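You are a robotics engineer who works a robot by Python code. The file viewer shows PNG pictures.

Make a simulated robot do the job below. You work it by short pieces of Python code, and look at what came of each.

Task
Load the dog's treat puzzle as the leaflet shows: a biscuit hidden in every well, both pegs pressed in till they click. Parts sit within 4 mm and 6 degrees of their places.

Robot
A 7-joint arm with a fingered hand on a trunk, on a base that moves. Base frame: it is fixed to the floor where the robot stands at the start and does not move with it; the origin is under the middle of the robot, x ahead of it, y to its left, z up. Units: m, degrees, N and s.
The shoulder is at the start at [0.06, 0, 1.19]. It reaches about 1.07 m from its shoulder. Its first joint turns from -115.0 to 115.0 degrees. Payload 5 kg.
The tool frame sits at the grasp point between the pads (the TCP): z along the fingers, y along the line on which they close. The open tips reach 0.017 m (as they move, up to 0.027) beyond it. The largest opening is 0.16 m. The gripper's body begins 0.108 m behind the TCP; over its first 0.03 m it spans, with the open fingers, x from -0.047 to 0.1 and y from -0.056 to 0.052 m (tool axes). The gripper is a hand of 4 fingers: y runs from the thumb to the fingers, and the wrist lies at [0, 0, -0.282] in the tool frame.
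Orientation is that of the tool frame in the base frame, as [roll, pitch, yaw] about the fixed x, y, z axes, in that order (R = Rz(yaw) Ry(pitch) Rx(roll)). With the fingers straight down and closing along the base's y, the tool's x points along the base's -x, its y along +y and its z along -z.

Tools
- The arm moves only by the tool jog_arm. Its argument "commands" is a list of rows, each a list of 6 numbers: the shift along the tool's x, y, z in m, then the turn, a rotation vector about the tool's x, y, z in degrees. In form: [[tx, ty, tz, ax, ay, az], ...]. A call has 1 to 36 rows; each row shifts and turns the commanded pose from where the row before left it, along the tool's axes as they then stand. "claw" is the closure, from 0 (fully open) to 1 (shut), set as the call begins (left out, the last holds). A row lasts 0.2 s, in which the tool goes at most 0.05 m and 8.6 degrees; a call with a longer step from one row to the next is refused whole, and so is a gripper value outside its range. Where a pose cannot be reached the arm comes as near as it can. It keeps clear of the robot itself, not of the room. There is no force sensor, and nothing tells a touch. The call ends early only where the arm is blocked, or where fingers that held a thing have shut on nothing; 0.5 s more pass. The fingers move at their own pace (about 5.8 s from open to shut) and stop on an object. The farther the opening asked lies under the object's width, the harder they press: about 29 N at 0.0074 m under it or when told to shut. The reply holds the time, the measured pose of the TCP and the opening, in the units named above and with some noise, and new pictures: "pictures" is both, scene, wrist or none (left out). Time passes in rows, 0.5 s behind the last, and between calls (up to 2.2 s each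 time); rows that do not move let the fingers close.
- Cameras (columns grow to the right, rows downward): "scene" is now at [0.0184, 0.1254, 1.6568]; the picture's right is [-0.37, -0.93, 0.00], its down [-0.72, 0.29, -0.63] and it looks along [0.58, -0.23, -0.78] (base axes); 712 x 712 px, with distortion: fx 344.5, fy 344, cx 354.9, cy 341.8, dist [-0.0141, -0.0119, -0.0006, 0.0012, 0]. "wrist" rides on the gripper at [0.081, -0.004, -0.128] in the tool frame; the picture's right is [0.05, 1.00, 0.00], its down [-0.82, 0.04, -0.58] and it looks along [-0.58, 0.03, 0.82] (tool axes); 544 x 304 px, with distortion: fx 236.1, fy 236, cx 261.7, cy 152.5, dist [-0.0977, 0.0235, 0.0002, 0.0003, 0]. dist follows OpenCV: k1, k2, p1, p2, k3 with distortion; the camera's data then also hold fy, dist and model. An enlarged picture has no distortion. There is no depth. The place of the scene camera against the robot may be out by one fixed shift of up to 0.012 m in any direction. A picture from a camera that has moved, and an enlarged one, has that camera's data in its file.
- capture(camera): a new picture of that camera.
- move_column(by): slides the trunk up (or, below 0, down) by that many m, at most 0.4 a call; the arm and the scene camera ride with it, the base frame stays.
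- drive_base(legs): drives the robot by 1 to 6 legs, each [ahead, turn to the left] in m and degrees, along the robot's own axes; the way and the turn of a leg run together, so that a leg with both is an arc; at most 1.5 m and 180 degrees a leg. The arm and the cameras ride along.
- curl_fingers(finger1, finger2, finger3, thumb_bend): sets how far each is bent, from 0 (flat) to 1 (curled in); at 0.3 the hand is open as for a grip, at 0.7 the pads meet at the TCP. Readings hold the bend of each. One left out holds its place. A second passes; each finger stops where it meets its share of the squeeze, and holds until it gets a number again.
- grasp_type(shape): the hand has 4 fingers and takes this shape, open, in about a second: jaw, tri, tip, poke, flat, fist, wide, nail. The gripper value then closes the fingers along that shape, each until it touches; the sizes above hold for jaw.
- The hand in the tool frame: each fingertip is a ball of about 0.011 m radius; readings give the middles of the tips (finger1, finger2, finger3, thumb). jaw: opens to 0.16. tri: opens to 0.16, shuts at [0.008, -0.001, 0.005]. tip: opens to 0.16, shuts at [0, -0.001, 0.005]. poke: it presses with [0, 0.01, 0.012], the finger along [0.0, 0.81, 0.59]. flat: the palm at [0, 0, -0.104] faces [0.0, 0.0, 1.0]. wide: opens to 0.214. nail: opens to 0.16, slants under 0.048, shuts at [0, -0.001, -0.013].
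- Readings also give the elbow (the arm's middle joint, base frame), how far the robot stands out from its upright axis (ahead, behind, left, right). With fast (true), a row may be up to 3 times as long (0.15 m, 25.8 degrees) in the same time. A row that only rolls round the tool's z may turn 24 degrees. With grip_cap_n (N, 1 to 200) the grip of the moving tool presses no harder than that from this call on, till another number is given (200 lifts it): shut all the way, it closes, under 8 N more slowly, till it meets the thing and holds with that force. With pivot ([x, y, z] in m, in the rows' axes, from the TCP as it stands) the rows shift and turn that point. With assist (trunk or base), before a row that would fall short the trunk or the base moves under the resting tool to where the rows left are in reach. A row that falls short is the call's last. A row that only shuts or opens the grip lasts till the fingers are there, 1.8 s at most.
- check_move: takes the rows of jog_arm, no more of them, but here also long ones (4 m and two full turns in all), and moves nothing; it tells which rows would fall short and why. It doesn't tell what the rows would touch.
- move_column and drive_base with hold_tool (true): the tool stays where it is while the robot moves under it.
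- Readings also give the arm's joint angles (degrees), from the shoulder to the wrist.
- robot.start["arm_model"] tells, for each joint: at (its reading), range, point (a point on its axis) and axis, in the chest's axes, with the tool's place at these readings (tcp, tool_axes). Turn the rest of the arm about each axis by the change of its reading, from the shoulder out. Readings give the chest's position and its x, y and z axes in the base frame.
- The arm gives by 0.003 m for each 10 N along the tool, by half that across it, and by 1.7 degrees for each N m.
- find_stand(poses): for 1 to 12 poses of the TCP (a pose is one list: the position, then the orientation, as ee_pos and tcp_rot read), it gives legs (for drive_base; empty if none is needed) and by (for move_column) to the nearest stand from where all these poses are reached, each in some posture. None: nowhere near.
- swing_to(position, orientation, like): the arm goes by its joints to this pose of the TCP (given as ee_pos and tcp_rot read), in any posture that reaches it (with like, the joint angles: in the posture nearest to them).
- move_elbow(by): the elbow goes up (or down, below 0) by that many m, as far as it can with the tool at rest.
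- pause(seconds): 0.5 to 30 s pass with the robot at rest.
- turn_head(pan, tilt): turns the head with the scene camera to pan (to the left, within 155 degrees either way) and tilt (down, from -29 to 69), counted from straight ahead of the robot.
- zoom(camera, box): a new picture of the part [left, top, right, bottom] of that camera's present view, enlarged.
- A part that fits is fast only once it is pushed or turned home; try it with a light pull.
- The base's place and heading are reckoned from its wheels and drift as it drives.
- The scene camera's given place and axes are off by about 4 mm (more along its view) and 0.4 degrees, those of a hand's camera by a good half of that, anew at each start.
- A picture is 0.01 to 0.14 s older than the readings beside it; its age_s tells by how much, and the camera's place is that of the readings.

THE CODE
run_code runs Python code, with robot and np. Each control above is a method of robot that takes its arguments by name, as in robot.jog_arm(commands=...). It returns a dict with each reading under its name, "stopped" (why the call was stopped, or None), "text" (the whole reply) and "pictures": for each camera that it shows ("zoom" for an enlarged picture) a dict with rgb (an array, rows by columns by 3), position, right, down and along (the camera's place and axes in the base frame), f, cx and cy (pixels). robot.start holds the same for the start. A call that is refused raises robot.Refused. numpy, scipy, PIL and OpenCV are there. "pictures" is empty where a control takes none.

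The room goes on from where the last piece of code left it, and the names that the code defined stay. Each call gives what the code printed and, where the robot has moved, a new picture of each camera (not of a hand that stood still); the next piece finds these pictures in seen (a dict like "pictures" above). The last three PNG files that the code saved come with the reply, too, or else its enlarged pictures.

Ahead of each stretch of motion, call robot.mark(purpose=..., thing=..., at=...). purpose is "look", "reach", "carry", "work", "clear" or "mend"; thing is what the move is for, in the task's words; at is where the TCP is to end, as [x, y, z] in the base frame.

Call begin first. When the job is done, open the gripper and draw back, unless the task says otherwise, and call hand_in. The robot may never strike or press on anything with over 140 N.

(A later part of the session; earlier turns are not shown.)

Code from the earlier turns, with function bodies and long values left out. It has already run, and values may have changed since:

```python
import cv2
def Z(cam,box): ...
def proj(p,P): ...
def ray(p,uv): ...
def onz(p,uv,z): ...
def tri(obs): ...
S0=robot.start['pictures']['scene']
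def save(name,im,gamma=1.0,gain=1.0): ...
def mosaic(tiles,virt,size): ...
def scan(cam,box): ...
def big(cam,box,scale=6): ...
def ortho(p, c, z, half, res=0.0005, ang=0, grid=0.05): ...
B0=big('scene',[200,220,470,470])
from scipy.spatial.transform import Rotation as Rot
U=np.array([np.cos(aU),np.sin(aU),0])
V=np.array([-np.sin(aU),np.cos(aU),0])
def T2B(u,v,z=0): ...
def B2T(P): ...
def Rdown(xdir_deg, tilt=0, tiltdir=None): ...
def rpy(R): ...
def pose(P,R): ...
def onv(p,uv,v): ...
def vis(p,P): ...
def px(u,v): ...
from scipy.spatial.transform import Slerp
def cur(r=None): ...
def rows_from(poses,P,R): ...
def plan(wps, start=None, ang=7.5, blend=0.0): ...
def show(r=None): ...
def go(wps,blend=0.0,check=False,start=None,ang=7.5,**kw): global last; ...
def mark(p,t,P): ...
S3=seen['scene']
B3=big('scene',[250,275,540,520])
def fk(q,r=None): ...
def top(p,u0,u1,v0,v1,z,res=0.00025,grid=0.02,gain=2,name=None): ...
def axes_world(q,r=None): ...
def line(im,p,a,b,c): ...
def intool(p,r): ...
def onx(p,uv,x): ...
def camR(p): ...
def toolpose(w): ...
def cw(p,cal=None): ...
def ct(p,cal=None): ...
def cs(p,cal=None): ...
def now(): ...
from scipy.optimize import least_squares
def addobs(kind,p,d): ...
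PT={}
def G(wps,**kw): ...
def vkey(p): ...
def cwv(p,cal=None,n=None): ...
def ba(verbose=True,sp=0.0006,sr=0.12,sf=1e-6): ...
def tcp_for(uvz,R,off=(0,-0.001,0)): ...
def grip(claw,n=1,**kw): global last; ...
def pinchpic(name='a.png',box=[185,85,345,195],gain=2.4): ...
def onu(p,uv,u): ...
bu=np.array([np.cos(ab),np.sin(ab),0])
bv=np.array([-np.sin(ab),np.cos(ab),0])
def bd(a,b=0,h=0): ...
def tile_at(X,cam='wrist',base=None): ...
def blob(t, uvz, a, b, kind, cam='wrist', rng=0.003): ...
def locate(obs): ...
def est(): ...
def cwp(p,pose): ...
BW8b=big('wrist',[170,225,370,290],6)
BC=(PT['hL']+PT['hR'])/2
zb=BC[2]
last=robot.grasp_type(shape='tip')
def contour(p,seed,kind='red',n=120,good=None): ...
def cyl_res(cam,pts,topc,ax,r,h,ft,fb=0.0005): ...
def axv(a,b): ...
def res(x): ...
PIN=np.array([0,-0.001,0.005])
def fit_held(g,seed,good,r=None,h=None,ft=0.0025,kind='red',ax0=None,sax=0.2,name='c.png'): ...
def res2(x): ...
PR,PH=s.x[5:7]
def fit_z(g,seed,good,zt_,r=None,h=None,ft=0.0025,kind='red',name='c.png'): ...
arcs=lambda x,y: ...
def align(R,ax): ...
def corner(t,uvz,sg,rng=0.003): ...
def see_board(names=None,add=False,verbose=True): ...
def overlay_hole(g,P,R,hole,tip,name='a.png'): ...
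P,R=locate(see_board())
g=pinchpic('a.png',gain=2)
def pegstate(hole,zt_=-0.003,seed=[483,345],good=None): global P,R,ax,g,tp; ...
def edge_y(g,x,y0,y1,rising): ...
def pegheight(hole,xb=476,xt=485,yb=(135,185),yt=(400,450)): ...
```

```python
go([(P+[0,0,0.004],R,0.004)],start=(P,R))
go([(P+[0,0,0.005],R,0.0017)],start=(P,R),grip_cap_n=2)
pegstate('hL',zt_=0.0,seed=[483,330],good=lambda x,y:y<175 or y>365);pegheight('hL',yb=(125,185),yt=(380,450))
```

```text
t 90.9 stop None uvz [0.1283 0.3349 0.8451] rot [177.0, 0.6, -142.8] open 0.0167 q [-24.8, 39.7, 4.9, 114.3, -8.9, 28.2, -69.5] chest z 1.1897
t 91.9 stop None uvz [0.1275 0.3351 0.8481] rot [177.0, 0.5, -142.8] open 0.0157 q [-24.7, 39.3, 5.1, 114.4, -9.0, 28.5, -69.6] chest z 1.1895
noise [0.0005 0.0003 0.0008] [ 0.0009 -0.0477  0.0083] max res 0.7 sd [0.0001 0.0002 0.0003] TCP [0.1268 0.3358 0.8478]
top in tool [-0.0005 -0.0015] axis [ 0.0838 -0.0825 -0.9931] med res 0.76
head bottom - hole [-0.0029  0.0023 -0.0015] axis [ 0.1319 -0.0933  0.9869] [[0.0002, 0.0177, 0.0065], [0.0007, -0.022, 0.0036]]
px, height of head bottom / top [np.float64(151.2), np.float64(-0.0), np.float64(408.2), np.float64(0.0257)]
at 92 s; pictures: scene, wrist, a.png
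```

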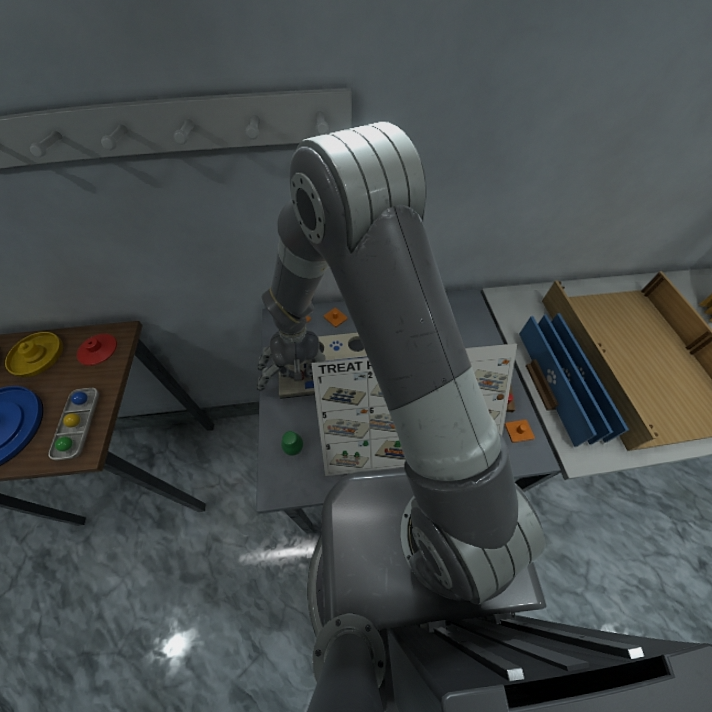

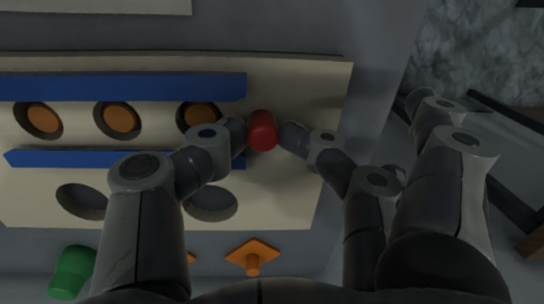

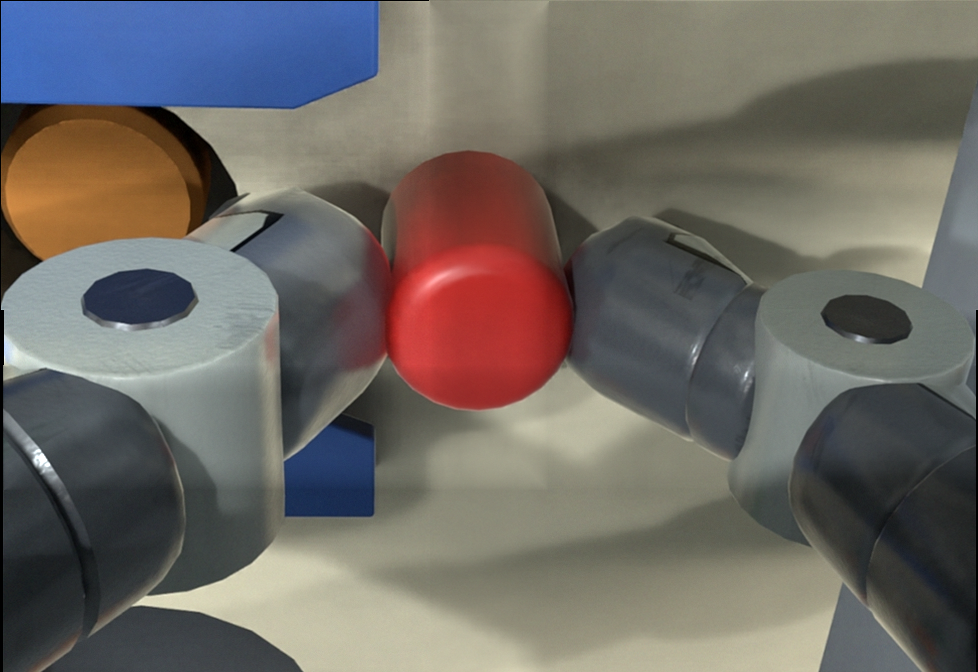

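```python
ztab=0.802
a=top(cwv(BW8b),0.07,0.30,0.49,0.63,ztab+0.005,res=0.0002,grid=0.01,gain=1.8)
b=top(cs(B3),0.07,0.30,0.49,0.63,ztab+0.005,res=0.0002,grid=0.01,gain=1.8)
save('a.png',np.vstack([a,b]))
B10=big('scene',[470,370,570,470])
top(cs(B10),0.58,0.74,0.05,0.21,ztab+0.005,res=0.0002,grid=0.01,gain=1.8,name='b.png')
B11=big('scene',[190,280,310,440]);save('c.png',B11['rgb'],gain=2.5)
print(B2T(onz(cwv(BW8b),[[300,323],[1100,299]],ztab)))
```

```text
[[0.2883 0.6089 0.802 ]
 [0.0874 0.6104 0.802 ]]
at 92 s; pictures: a.png, b.png, c.png
```

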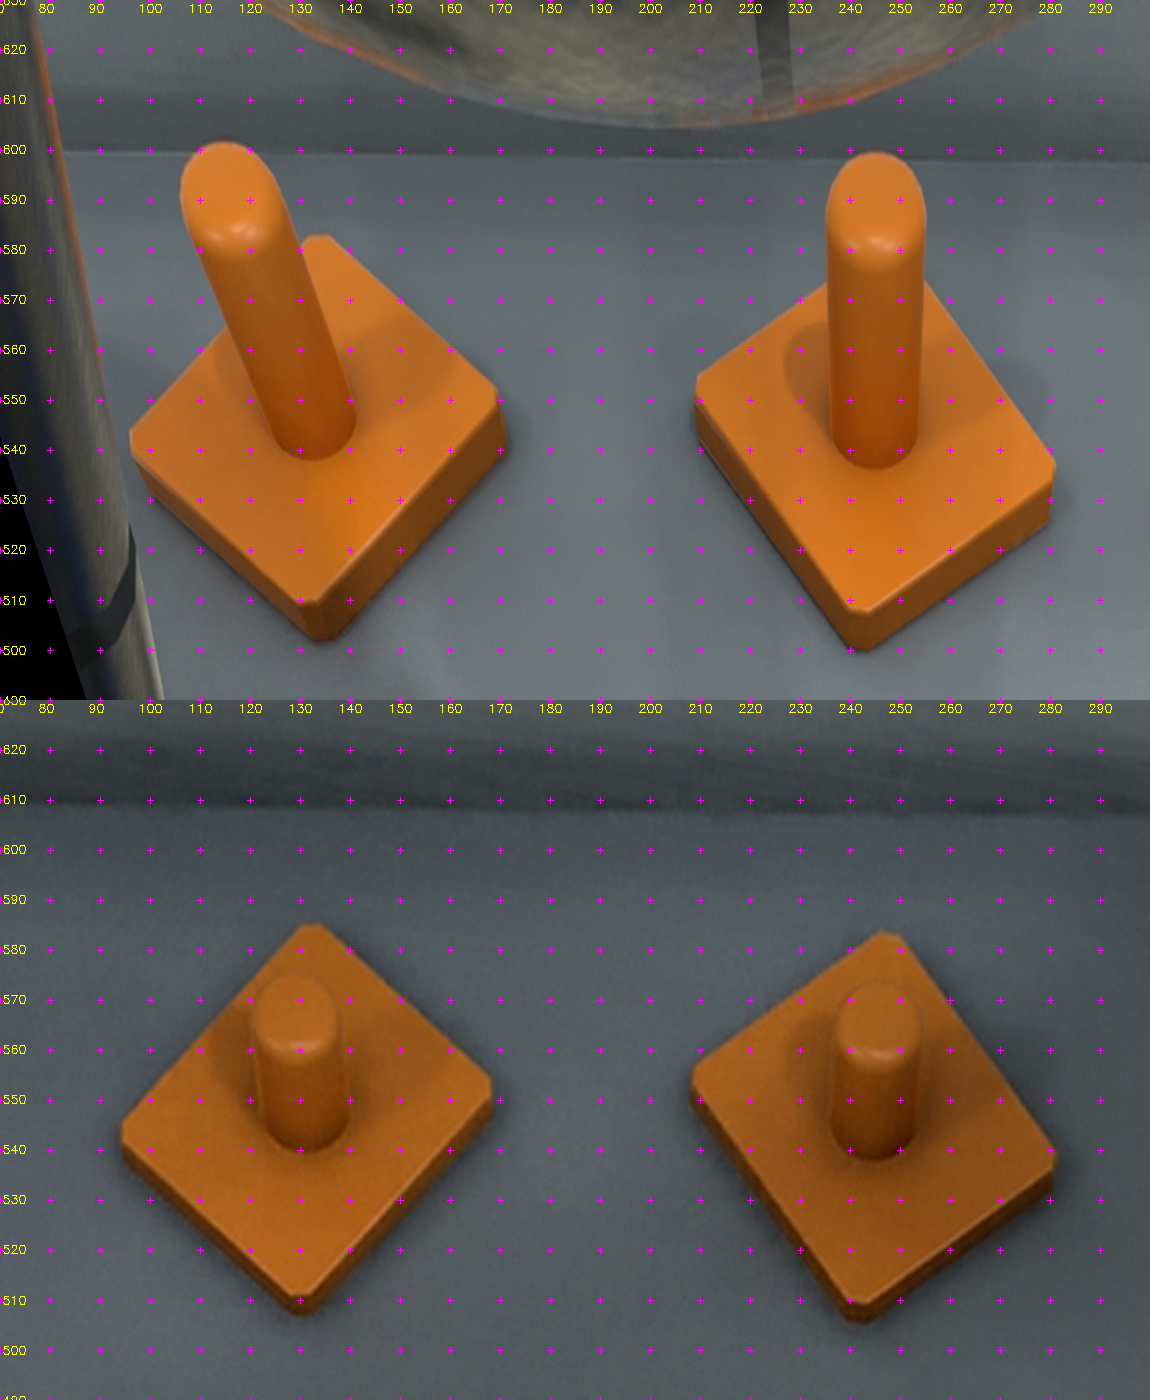

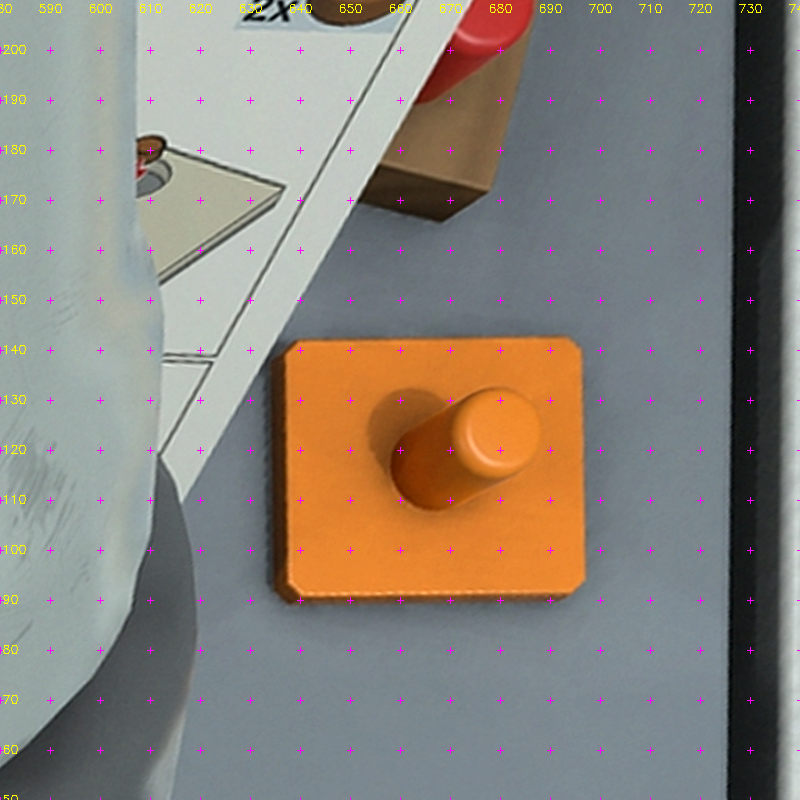

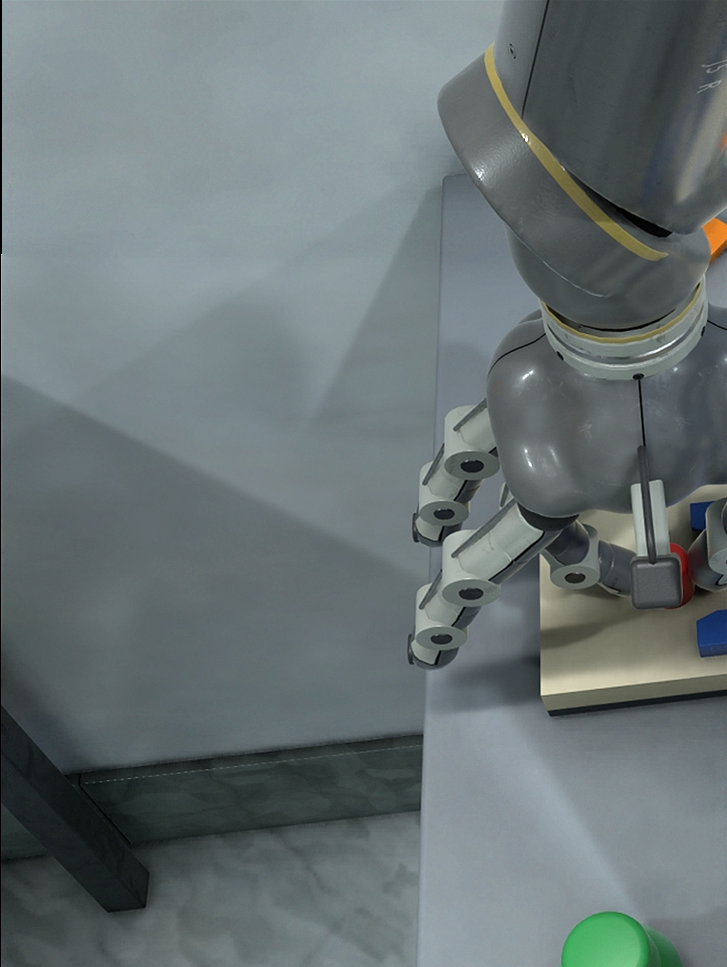

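```python
print('skirting foot',B2T(onz(cs(B11),[[200,834],[410,811]],0)))
# old-frame picture moved into the present frame by the two peg holes
def oldcam(p):
    q=cs(p);h=onz(cs(B0),[[607,906],[839,624]],zb);n=np.array([T2B(*PT['hL']),T2B(*PT['hR'])])
    a=np.arctan2(*(n[1]-n[0])[[1,0]])-np.arctan2(*(h[1]-h[0])[[1,0]]);Rz=Rot.from_rotvec([0,0,a]).as_matrix()
    q['position']=n.mean(0)+Rz@(q['position']-h.mean(0))
    for k in('right','down','along'):q[k]=Rz@q[k]
    return q
X,rs=tri([(oldcam(S0),[212,112]),(cs(S3),[351,88])]);print('rack corner',B2T(X),rs)
X,rs=tri([(oldcam(S0),[221,144]),(cs(S3),[322,126])]);print('rack peg tip',B2T(X),rs)
B0c=oldcam(B0)
top(B0c,0.115,0.175,0.285,0.39,zb,res=0.0001,grid=0.005,gain=2.5,name='a.png')
save('b.png',cv2.resize(B0['rgb'][800:940,540:720],None,fx=6,fy=6,interpolation=cv2.INTER_CUBIC),gain=2.5)
print(last['stands out'],B2T(np.r_[last['robot x, y, heading'][:2],0]))
```

```text
skirting foot [[-0.3521  0.6235  0.    ]
 [-0.1787  0.6202  0.    ]]
rack corner [0.3049 0.6182 1.3914] [0.0011 0.0011]
rack peg tip [0.242  0.5429 1.3598] [0.0009 0.0009]
[0.547, 0.302, 0.365, 0.345] [ 0.3488 -0.1643  0.    ]
at 92 s; pictures: a.png, b.png
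```

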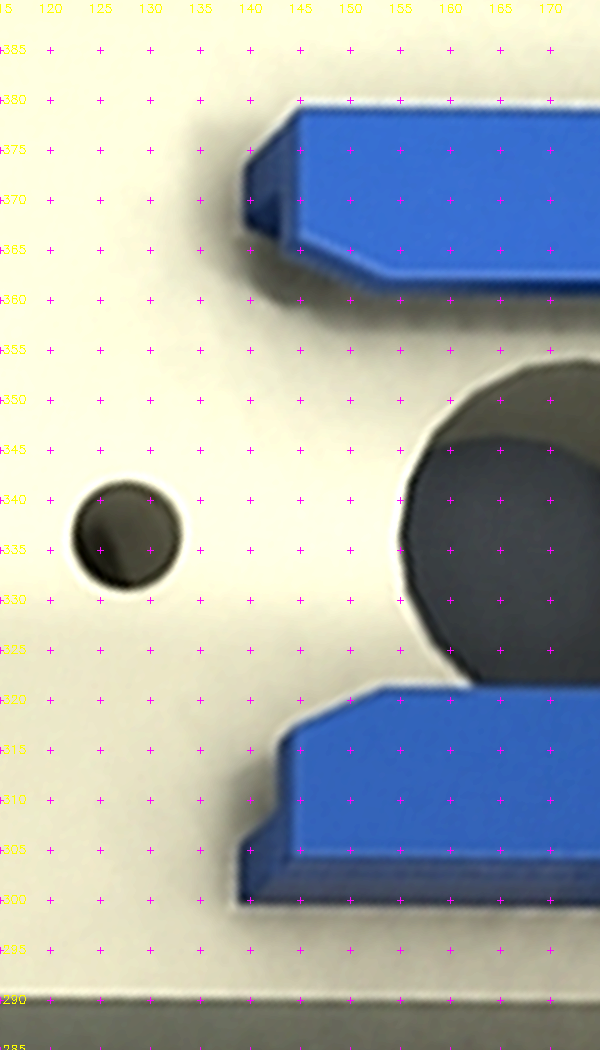

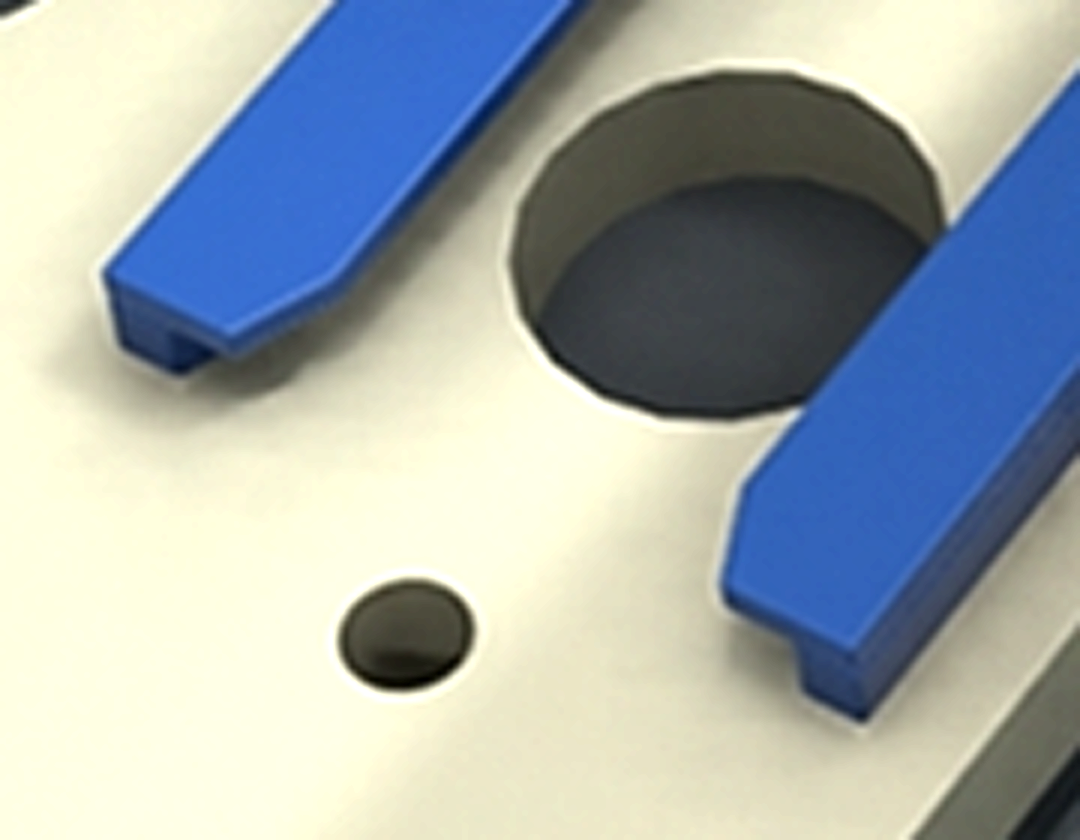

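```python
def Rg(xdir,pitch=0,roll=3.3): return Rdown(xdir,pitch)@Rot.from_euler('x',-roll,degrees=True).as_matrix()
mark('clear','first peg',T2B(0.128,0.36,0.87))
grip(0.785,grip_cap_n=15)
P,R=locate(see_board(verbose=False));g=pinchpic('b.png',gain=2);pegheight('hL',yb=(125,185),yt=(380,450))
RS=Rg(-88,6)
mark('reach','first slider',tcp_for([0.132,0.548,ztab+0.0215],RS,PIN))
go([(T2B(0.127,0.345,0.872),None,0.012),(tcp_for([0.132,0.535,0.862],RS,PIN),RS,0.026),(tcp_for([0.132,0.548,0.845],RS,PIN),None,0.01)],start=(P,R),blend=0.02)
P,R=est();print(B2T(P),last['stands out'],last['fingertips']);g=pinchpic('a.png',[185,50,345,195],gain=2)
```

```text
t 93.6 stop None uvz [0.127  0.335  0.8505] rot [177.0, 0.5, -142.8] open 0.0313 q [-24.6, 39.2, 5.1, 114.4, -9.0, 28.7, -69.7] chest z 1.1896
[0.0002, 0.0283, 0.0076] [0.0, -0.0292, 0.005] [0.01, 0.61, 0.02, 0.62]
noise [ 0.0003  0.0002 -0.0006] [-0.0538 -0.0411  0.0121] max res 0.9 sd [0.0001 0.0002 0.0003] TCP [0.1272 0.3357 0.8496]
px, height of head bottom / top [np.float64(145.4), np.float64(0.0), np.float64(400.4), np.float64(0.0258)]
t 96.9 stop None uvz [0.1322 0.5453 0.8492] rot [176.8, 6.0, -140.1] open 0.0313 q [-17.9, 56.0, 5.5, 78.0, -16.9, 46.0, -82.9] chest z 1.1896
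[0.132  0.5457 0.8497] [0.736, 0.302, 0.396, 0.345] [[0.0302, 0.1245, -0.0147], [0.0002, 0.0283, 0.0076], [-0.0294, 0.1222, -0.0131], [0.0, -0.0292, 0.005]]
at 97 s; pictures: scene, wrist, b.png, a.png
```

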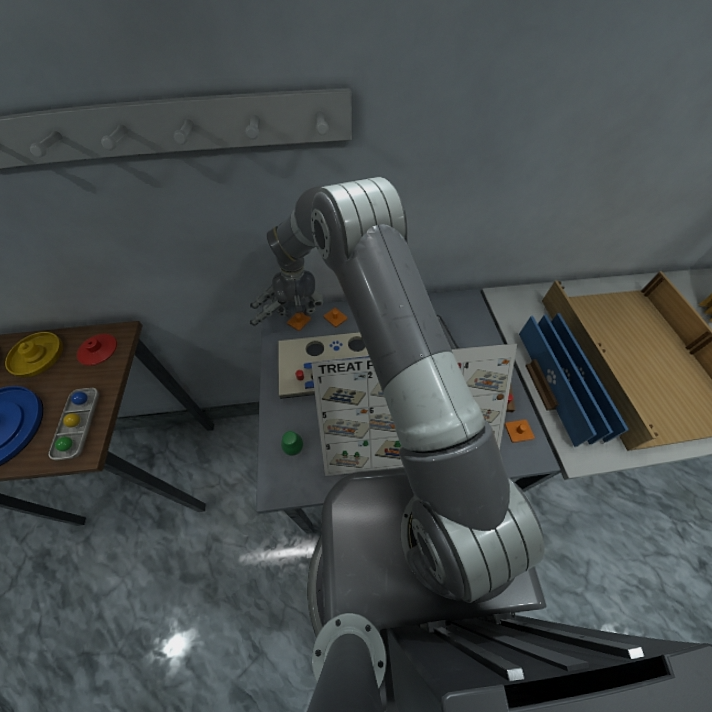

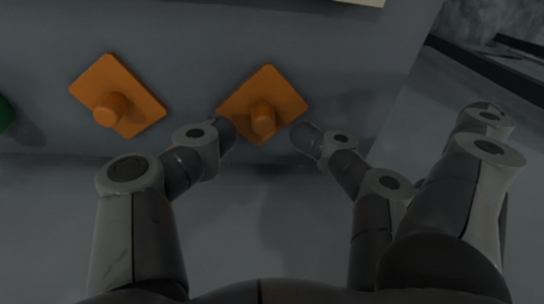

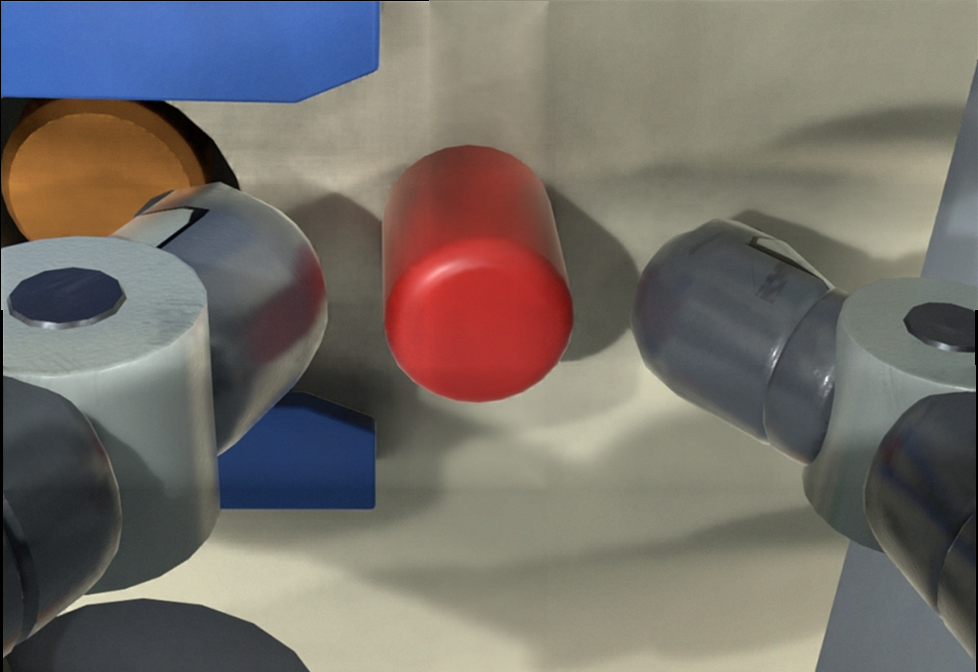

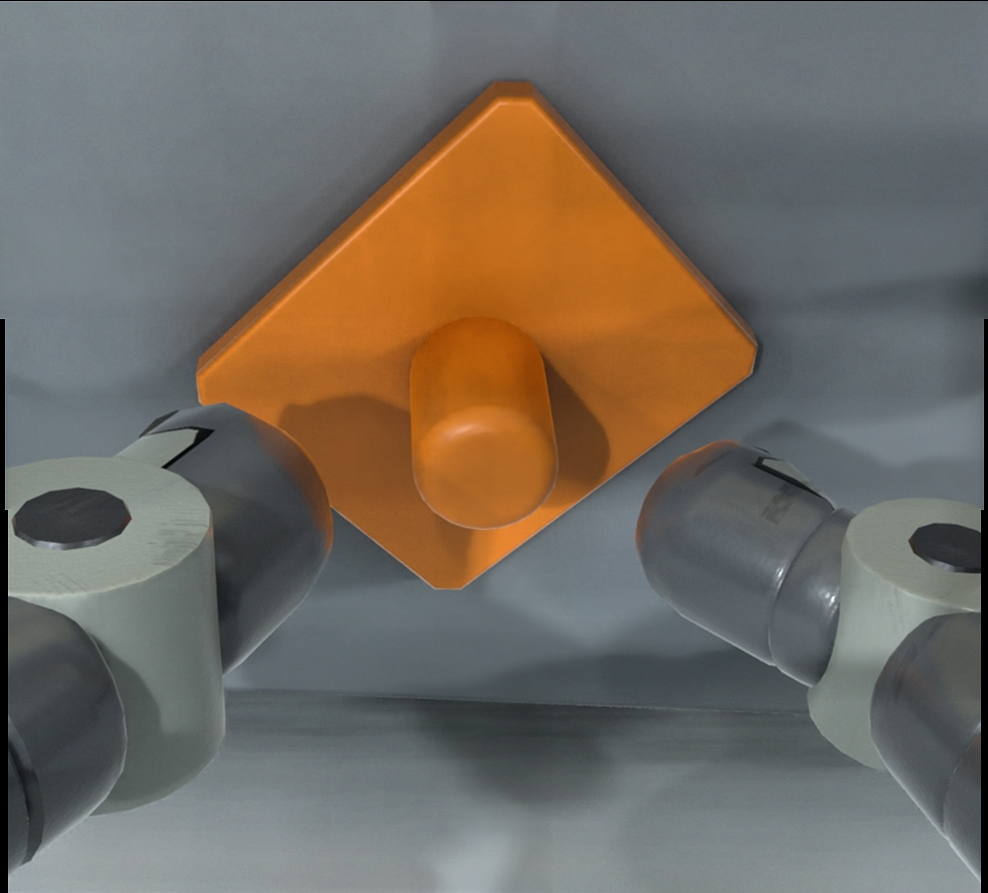

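```python
def plate_verts(d):
    L,W,T,c=d;a,b=L/2,W/2
    xy=np.array([[a,b-c],[a-c,b],[-a+c,b],[-a,b-c],[-a,-b+c],[-a+c,-b],[a-c,-b],[a,-b+c]])
    return np.r_[np.c_[xy,np.zeros(8)],np.c_[xy,np.full(8,T)]]
def hull_res(cam,pts,C,Rs,d):
    uv=proj(cam,C+plate_verts(d)@Rs.T);h=uv[cv2.convexHull(uv.astype(np.float32),returnPoints=False)[:,0]]
    e=np.roll(h,-1,0)-h;n=np.c_[e[:,1],-e[:,0]];n/=np.linalg.norm(n,axis=1,keepdims=True)+1e-12
    if np.sum(n*(h-h.mean(0)))<0:n=-n
    return ((pts[:,None]-h[None])*n[None]).sum(2).max(1)
def Rflat(th): return Rot.from_euler('z',th-52.2,degrees=True).as_matrix()
gS=big('wrist',[55,40,325,160]);camS=cwp(gS,(P,R));cam8=cwv(BW8b)
cc=[[contour(p,proj(c,T2B(u,v,0.807))[0],'orange',300) for u,v in((0.132,0.548),(0.245,0.5465))] for p,c in((gS,camS),(BW8b,cam8))]
def res(x):
    c1=dict(camS);c1['position']=camS['position']+x[11:14];Rn=Rot.from_rotvec(x[14:17]).as_matrix()
    for k in('right','down','along'):c1[k]=Rn@camS[k]
    r=[]
    for cam,cs_ in zip((c1,cam8),cc):
        for i in(0,1): r.append(hull_res(cam,cs_[i],T2B(x[3*i],x[3*i+1],x[6]),Rflat(x[3*i+2]*1000),x[7:11]))
    r=np.concatenate(r)/sc;r=np.sign(r)*np.sqrt(np.log1p(r*r))*sc
    return np.r_[r,x[11:14]/0.0006*4,x[14:17]/0.002*4]
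x=np.r_[0.132,0.548,0.048,0.245,0.5465,-0.054,0.802,0.0595,0.051,0.005,0.0025,np.zeros(6)]
for sc in(4,0.7): x=least_squares(res,x,x_scale=0.001).x
print(x,np.median(np.abs(res(x))));SD=x[7:11].copy();ztab=x[6];SL1=x[:3]*[1,1,1000];SL2=x[3:6]*[1,1,1000];Pc=P+x[11:14]
```

```text
[ 0.131   0.5503  0.0476  0.2449  0.5484 -0.0542  0.7993  0.0595  0.0516  0.0053  0.0029 -0.      0.     -0.0002  0.0002 -0.0001  0.0005] 0.2177964587009858
at 97 s; pictures: 819_zoom.png, 820_zoom.png, 821_zoom.png
```

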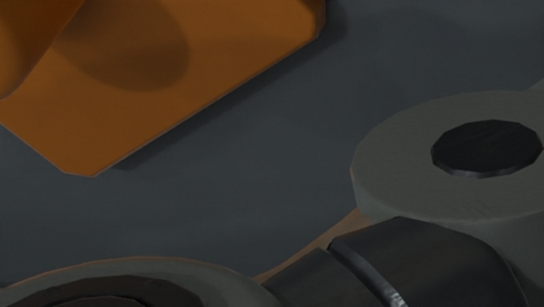

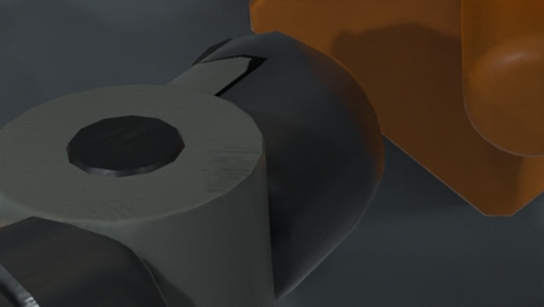

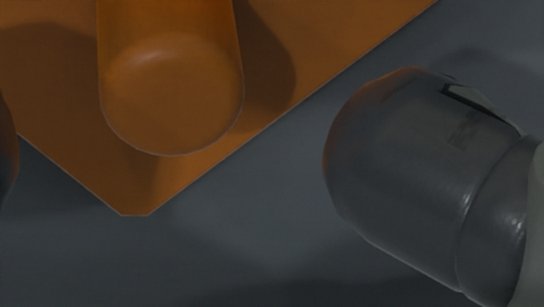

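```python
print('knob top',B2T(onv(cwp(g,(Pc,R)),[486,467],SL1[1])))
def fit_slider(g,C0,R0,name='c.png',sr=2.0):
    cam=ct(g);im=cv2.GaussianBlur(g['rgb'].astype(np.float32),(0,0),0.8)+1
    c=contour(g,proj(cam,C0+R0[:,2]*0.01)[0],'orange',400)
    h,w=im.shape[:2];c=c[(c[:,0]>12)&(c[:,0]<w-12)&(c[:,1]>12)&(c[:,1]<h-12)]
    def res(x):
        r=hull_res(cam,c,C0+x[:3],Rot.from_rotvec(x[3:]).as_matrix()@R0,SD)/sc
        return np.r_[np.sign(r)*np.sqrt(np.log1p(r*r))*sc,x[:3]/0.003*2,x[3:]/np.radians(sr)*2]
    x=np.zeros(6)
    for sc in(6,2,0.6): s=least_squares(res,x,x_scale=0.001);x=s.x
    C=C0+x[:3];Rs=Rot.from_rotvec(x[3:]).as_matrix()@R0;e=hull_res(cam,c,C,Rs,SD)
    im=np.clip(g['rgb']*2.0,0,255).astype(np.uint8).copy()
    for q,ee in zip(c,e): cv2.circle(im,tuple(np.round(q).astype(int)),1,(0,255,255) if abs(ee)<1.2 else (255,0,255),-1)
    if name: save(name,im)
    print('in tool',C,'change',x[:3],np.degrees(x[3:]),'inl',(np.abs(e)<1.2).sum())
    return C,Rs
def slider_world(P,R,C,Rs):
    Rw=Rflat(-0.38).T@R@Rs;d=B2T(P+R@C)-BC
    print('slider on board (a,b,h)',np.array([d@bu,d@bv,d[2]]),'rot xyz',Rot.from_matrix(Rw).as_euler('xyz',degrees=True))
SBOX=[185,62,345,190]
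tg=tcp_for([SL1[0],SL1[1],ztab+0.0215],RS,PIN)
go([(tg,RS,0.007)],start=(Pc,R));P,R=est()
g=pinchpic('a.png',SBOX,gain=2)
Cs,Rs=fit_slider(g,R.T@(T2B(SL1[0],SL1[1],ztab)-P),R.T@Rflat(SL1[2]),name='a.png')
print('pinch point in slider frame',Rs.T@(PIN-Cs))
```

```text
knob top [[0.1308 0.5503 0.8262]]
t 98.0 stop None uvz [0.1301 0.5518 0.8274] rot [176.9, 6.1, -140.1] open 0.0317 q [-18.0, 59.1, 5.5, 75.7, -17.0, 45.0, -82.5] chest z 1.1897
in tool [ 0.003  -0.0016  0.0288] change [-0.001   0.0009  0.0009] [-1.2347 -0.515  -0.0271] inl 191
pinch point in slider frame [0.0006 0.0003 0.0239]
at 98 s; pictures: scene, wrist, a.png
```

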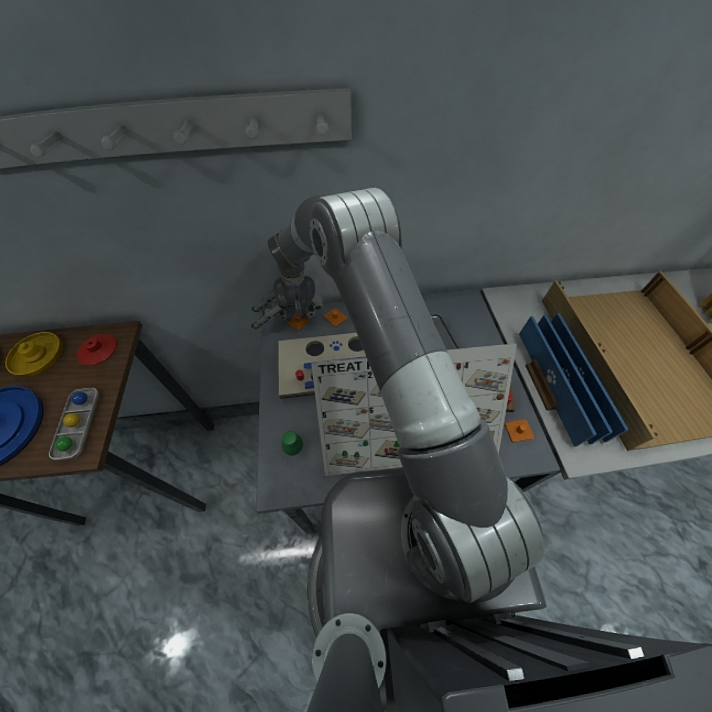

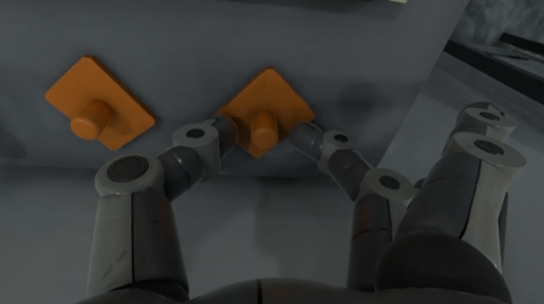

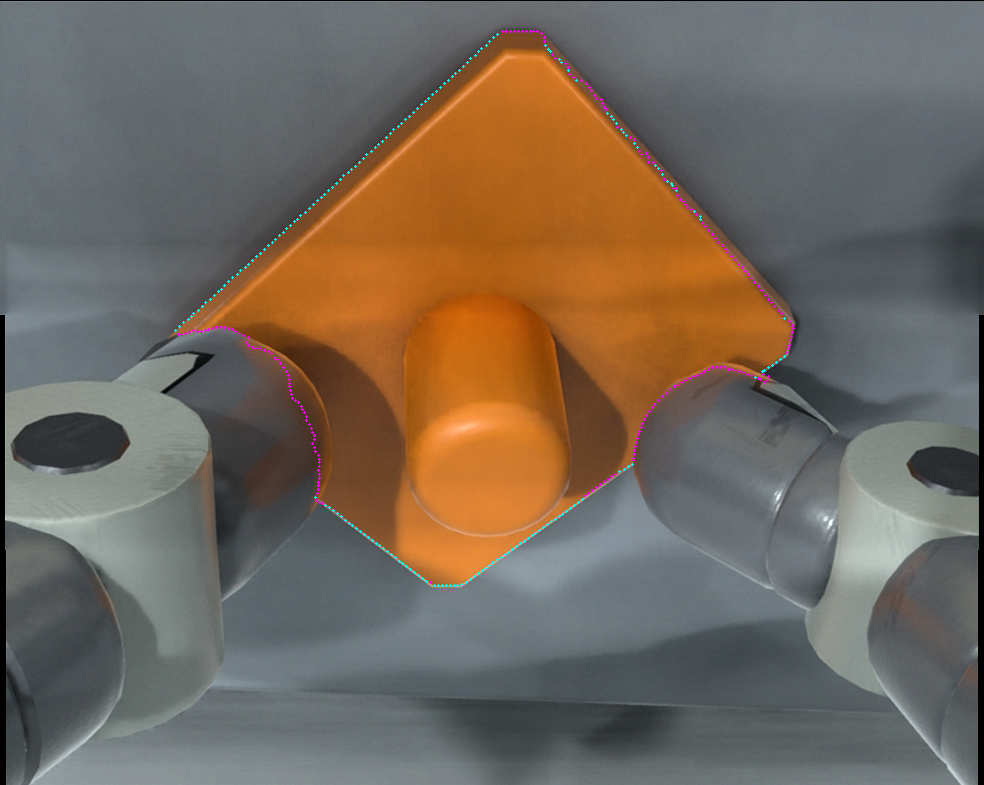

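```python
RS=Rg(-75,6)
Cw=P+R@Cs;Cw[2]=(Cw[2]+ztab)/2
tg=Cw+[0,0,0.021]-RS@PIN
go([(tg,RS,0.004)],start=(P,R));P,R=est()
grip(1.0,grip_cap_n=12);print(last['fingertips'])
P,R=est();g=pinchpic('a.png',SBOX,gain=2)
Cs,Rs=fit_slider(g,R.T@(Cw-P),R.T@Rflat(SL1[2]),name='a.png',sr=0.3);print('pinch point in slider frame',Rs.T@(PIN-Cs))
mark('carry','first slider to the right end of the rails',T2B(*bd(0.132,0,0.026)))
go([(P+[0,0,0.016],R,0.008),(P+[0,0,0.045]-0.01*V,R,0.015)],start=(P,R));P,R=est()
g=pinchpic('b.png',SBOX,gain=2);Cs1,Rs1=fit_slider(g,Cs,Rs,name='b.png');slider_world(P,R,Cs1,Rs1)
```

```text
t 98.9 stop None uvz [0.1306 0.5503 0.8259] rot [176.8, 6.1, -127.3] open 0.0344 q [-15.0, 59.8, 9.6, 75.1, -20.2, 46.0, -94.7] chest z 1.1891
t 101.2 stop None uvz [0.1281 0.5507 0.8258] rot [176.6, 6.0, -127.3] open 0.0153 q [-14.8, 59.9, 9.7, 75.0, -20.1, 45.9, -94.8] chest z 1.1891
[-0.0001, 0.0191, 0.0065] [-0.0007, -0.0145, 0.0026] [0.13, 0.66, 0.16, 0.68]
[[0.0298, 0.1114, -0.0049], [-0.0001, 0.0191, 0.0065], [-0.0297, 0.1046, -0.0006], [-0.0007, -0.0145, 0.0026]]
in tool [-0.003   0.0012  0.0265] change [-0.0055  0.0041  0.0003] [ 0.181   0.0145 -0.9244] inl 166
pinch point in slider frame [ 0.0001 -0.0063  0.0208]
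t 102.7 stop None uvz [0.1306 0.5409 0.8689] rot [176.6, 6.1, -127.4] open 0.0142 q [-14.3, 54.3, 10.4, 78.9, -20.3, 47.9, -95.1] chest z 1.1907
in tool [-0.0036  0.001   0.0286] change [-0.0006 -0.0002  0.0022] [-0.6904 -1.4335  0.1601] inl 175
slider on board (a,b,h) [-0.1093  0.21    0.0176] rot xyz [ 1.5274 -0.2946 48.6513]
at 103 s; pictures: scene, wrist, a.png, b.png
```

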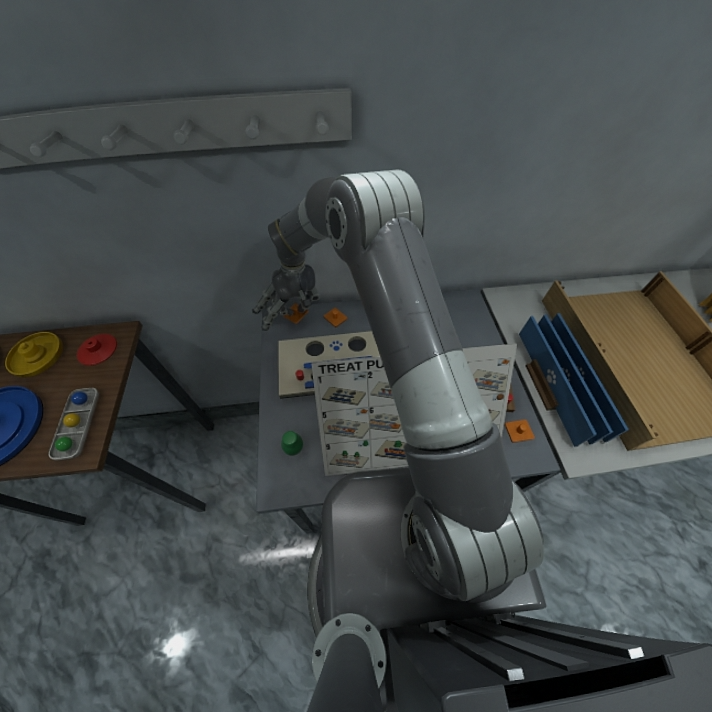

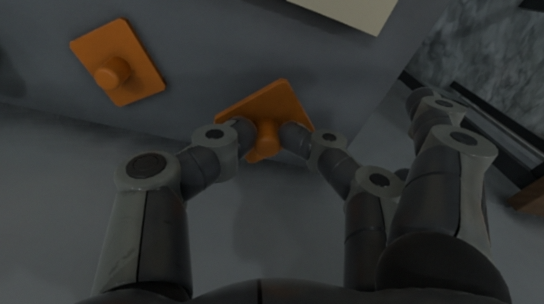

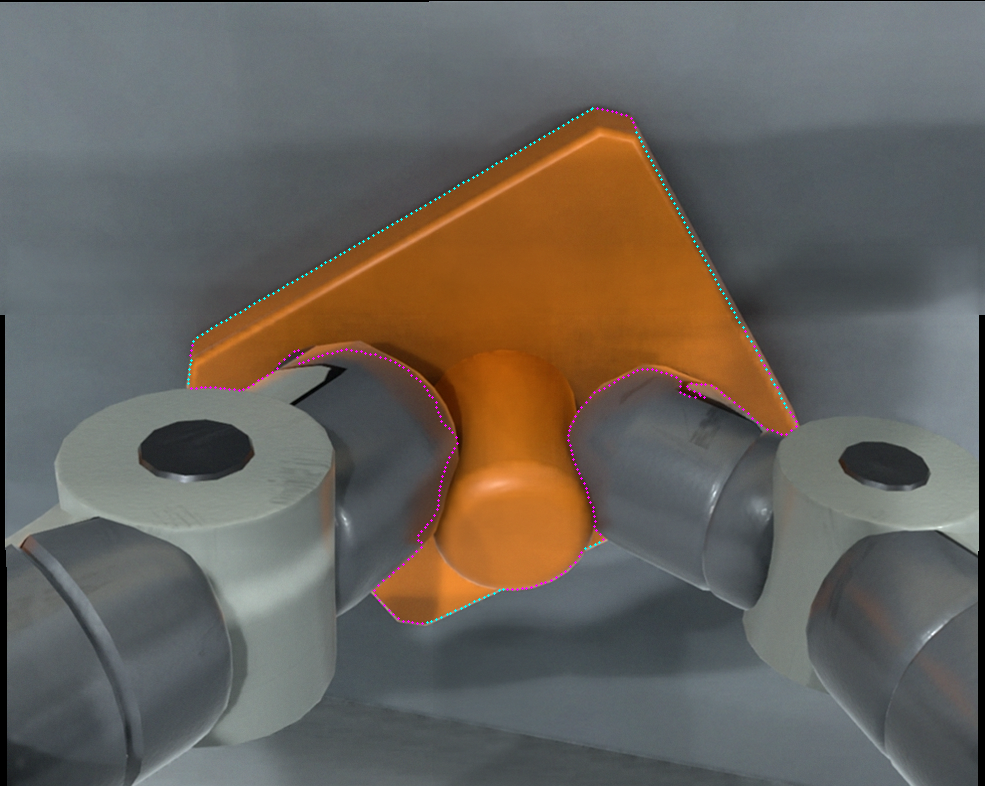

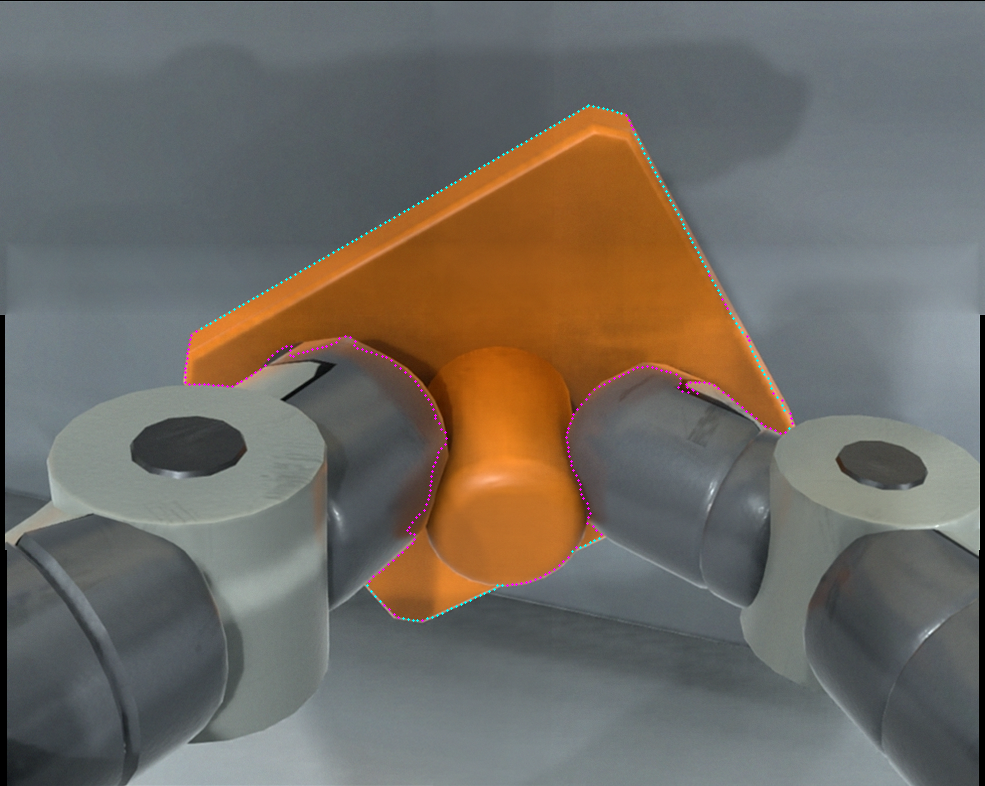

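```python
Cs,Rs=fit_slider(g,Cs,Rs,name=None,sr=0.15)
def hand_for(a,b,h,Cs,Rs,flip=0):
    Rh=Rflat(-0.38+flip)@Rs.T
    return T2B(*bd(a,b,h))-Rh@Cs,Rh
Ph,Rh=hand_for(0.131,0,0.005,Cs,Rs);print(B2T(Ph),rpy(Rh))
go([(T2B(0.16,0.50,0.878),Slerp([0,1],Rot.from_matrix([R,Rh]))(0.1).as_matrix(),0.018),(Ph+[0,0,0.02],Rh,0.024),(Ph,None,0.007)],start=(P,R),blend=0.015)
P,R=locate(see_board(add=True))
g=pinchpic('a.png',[185,50,400,195],gain=2);Cs1,Rs1=fit_slider(g,Cs,Rs,name=None,sr=0.15);slider_world(P,R,Cs1,Rs1)
g=pinchpic('b.png',SBOX,gain=2)
```

```text
in tool [-0.0028  0.0007  0.0266] change [ 0.0003 -0.0005  0.0001] [-0.0026 -0.0317  0.0767] inl 166
[0.3637 0.3288 0.8543] [ 176.3727    6.0168 -176.1627]
t 106.7 stop None uvz [0.3628 0.3281 0.8533] rot [176.4, 6.0, -176.3] open 0.0133 q [-3.7, 32.3, -1.8, 129.9, 0.3, 12.5, -63.3] chest z 1.1894
p1 d [-0.0011  0.0008]
bdFR d [0.0007 0.0003]
bdNR d [0.0002 0.0001]
noise [ 0.0004  0.     -0.001 ] [-0.0185 -0.0923  0.0143] max res 3.35 sd [0.0002 0.0001 0.0002] TCP [0.3637 0.3288 0.8534]
in tool [-0.003   0.0006  0.0273] change [-0.0003 -0.0001  0.0007] [-0.0482 -0.0458  0.1061] inl 170
slider on board (a,b,h) [0.1312 0.0003 0.0034] rot xyz [ 0.1719  0.0314 -0.3101]
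at 107 s; pictures: scene, wrist, a.png, b.png
```

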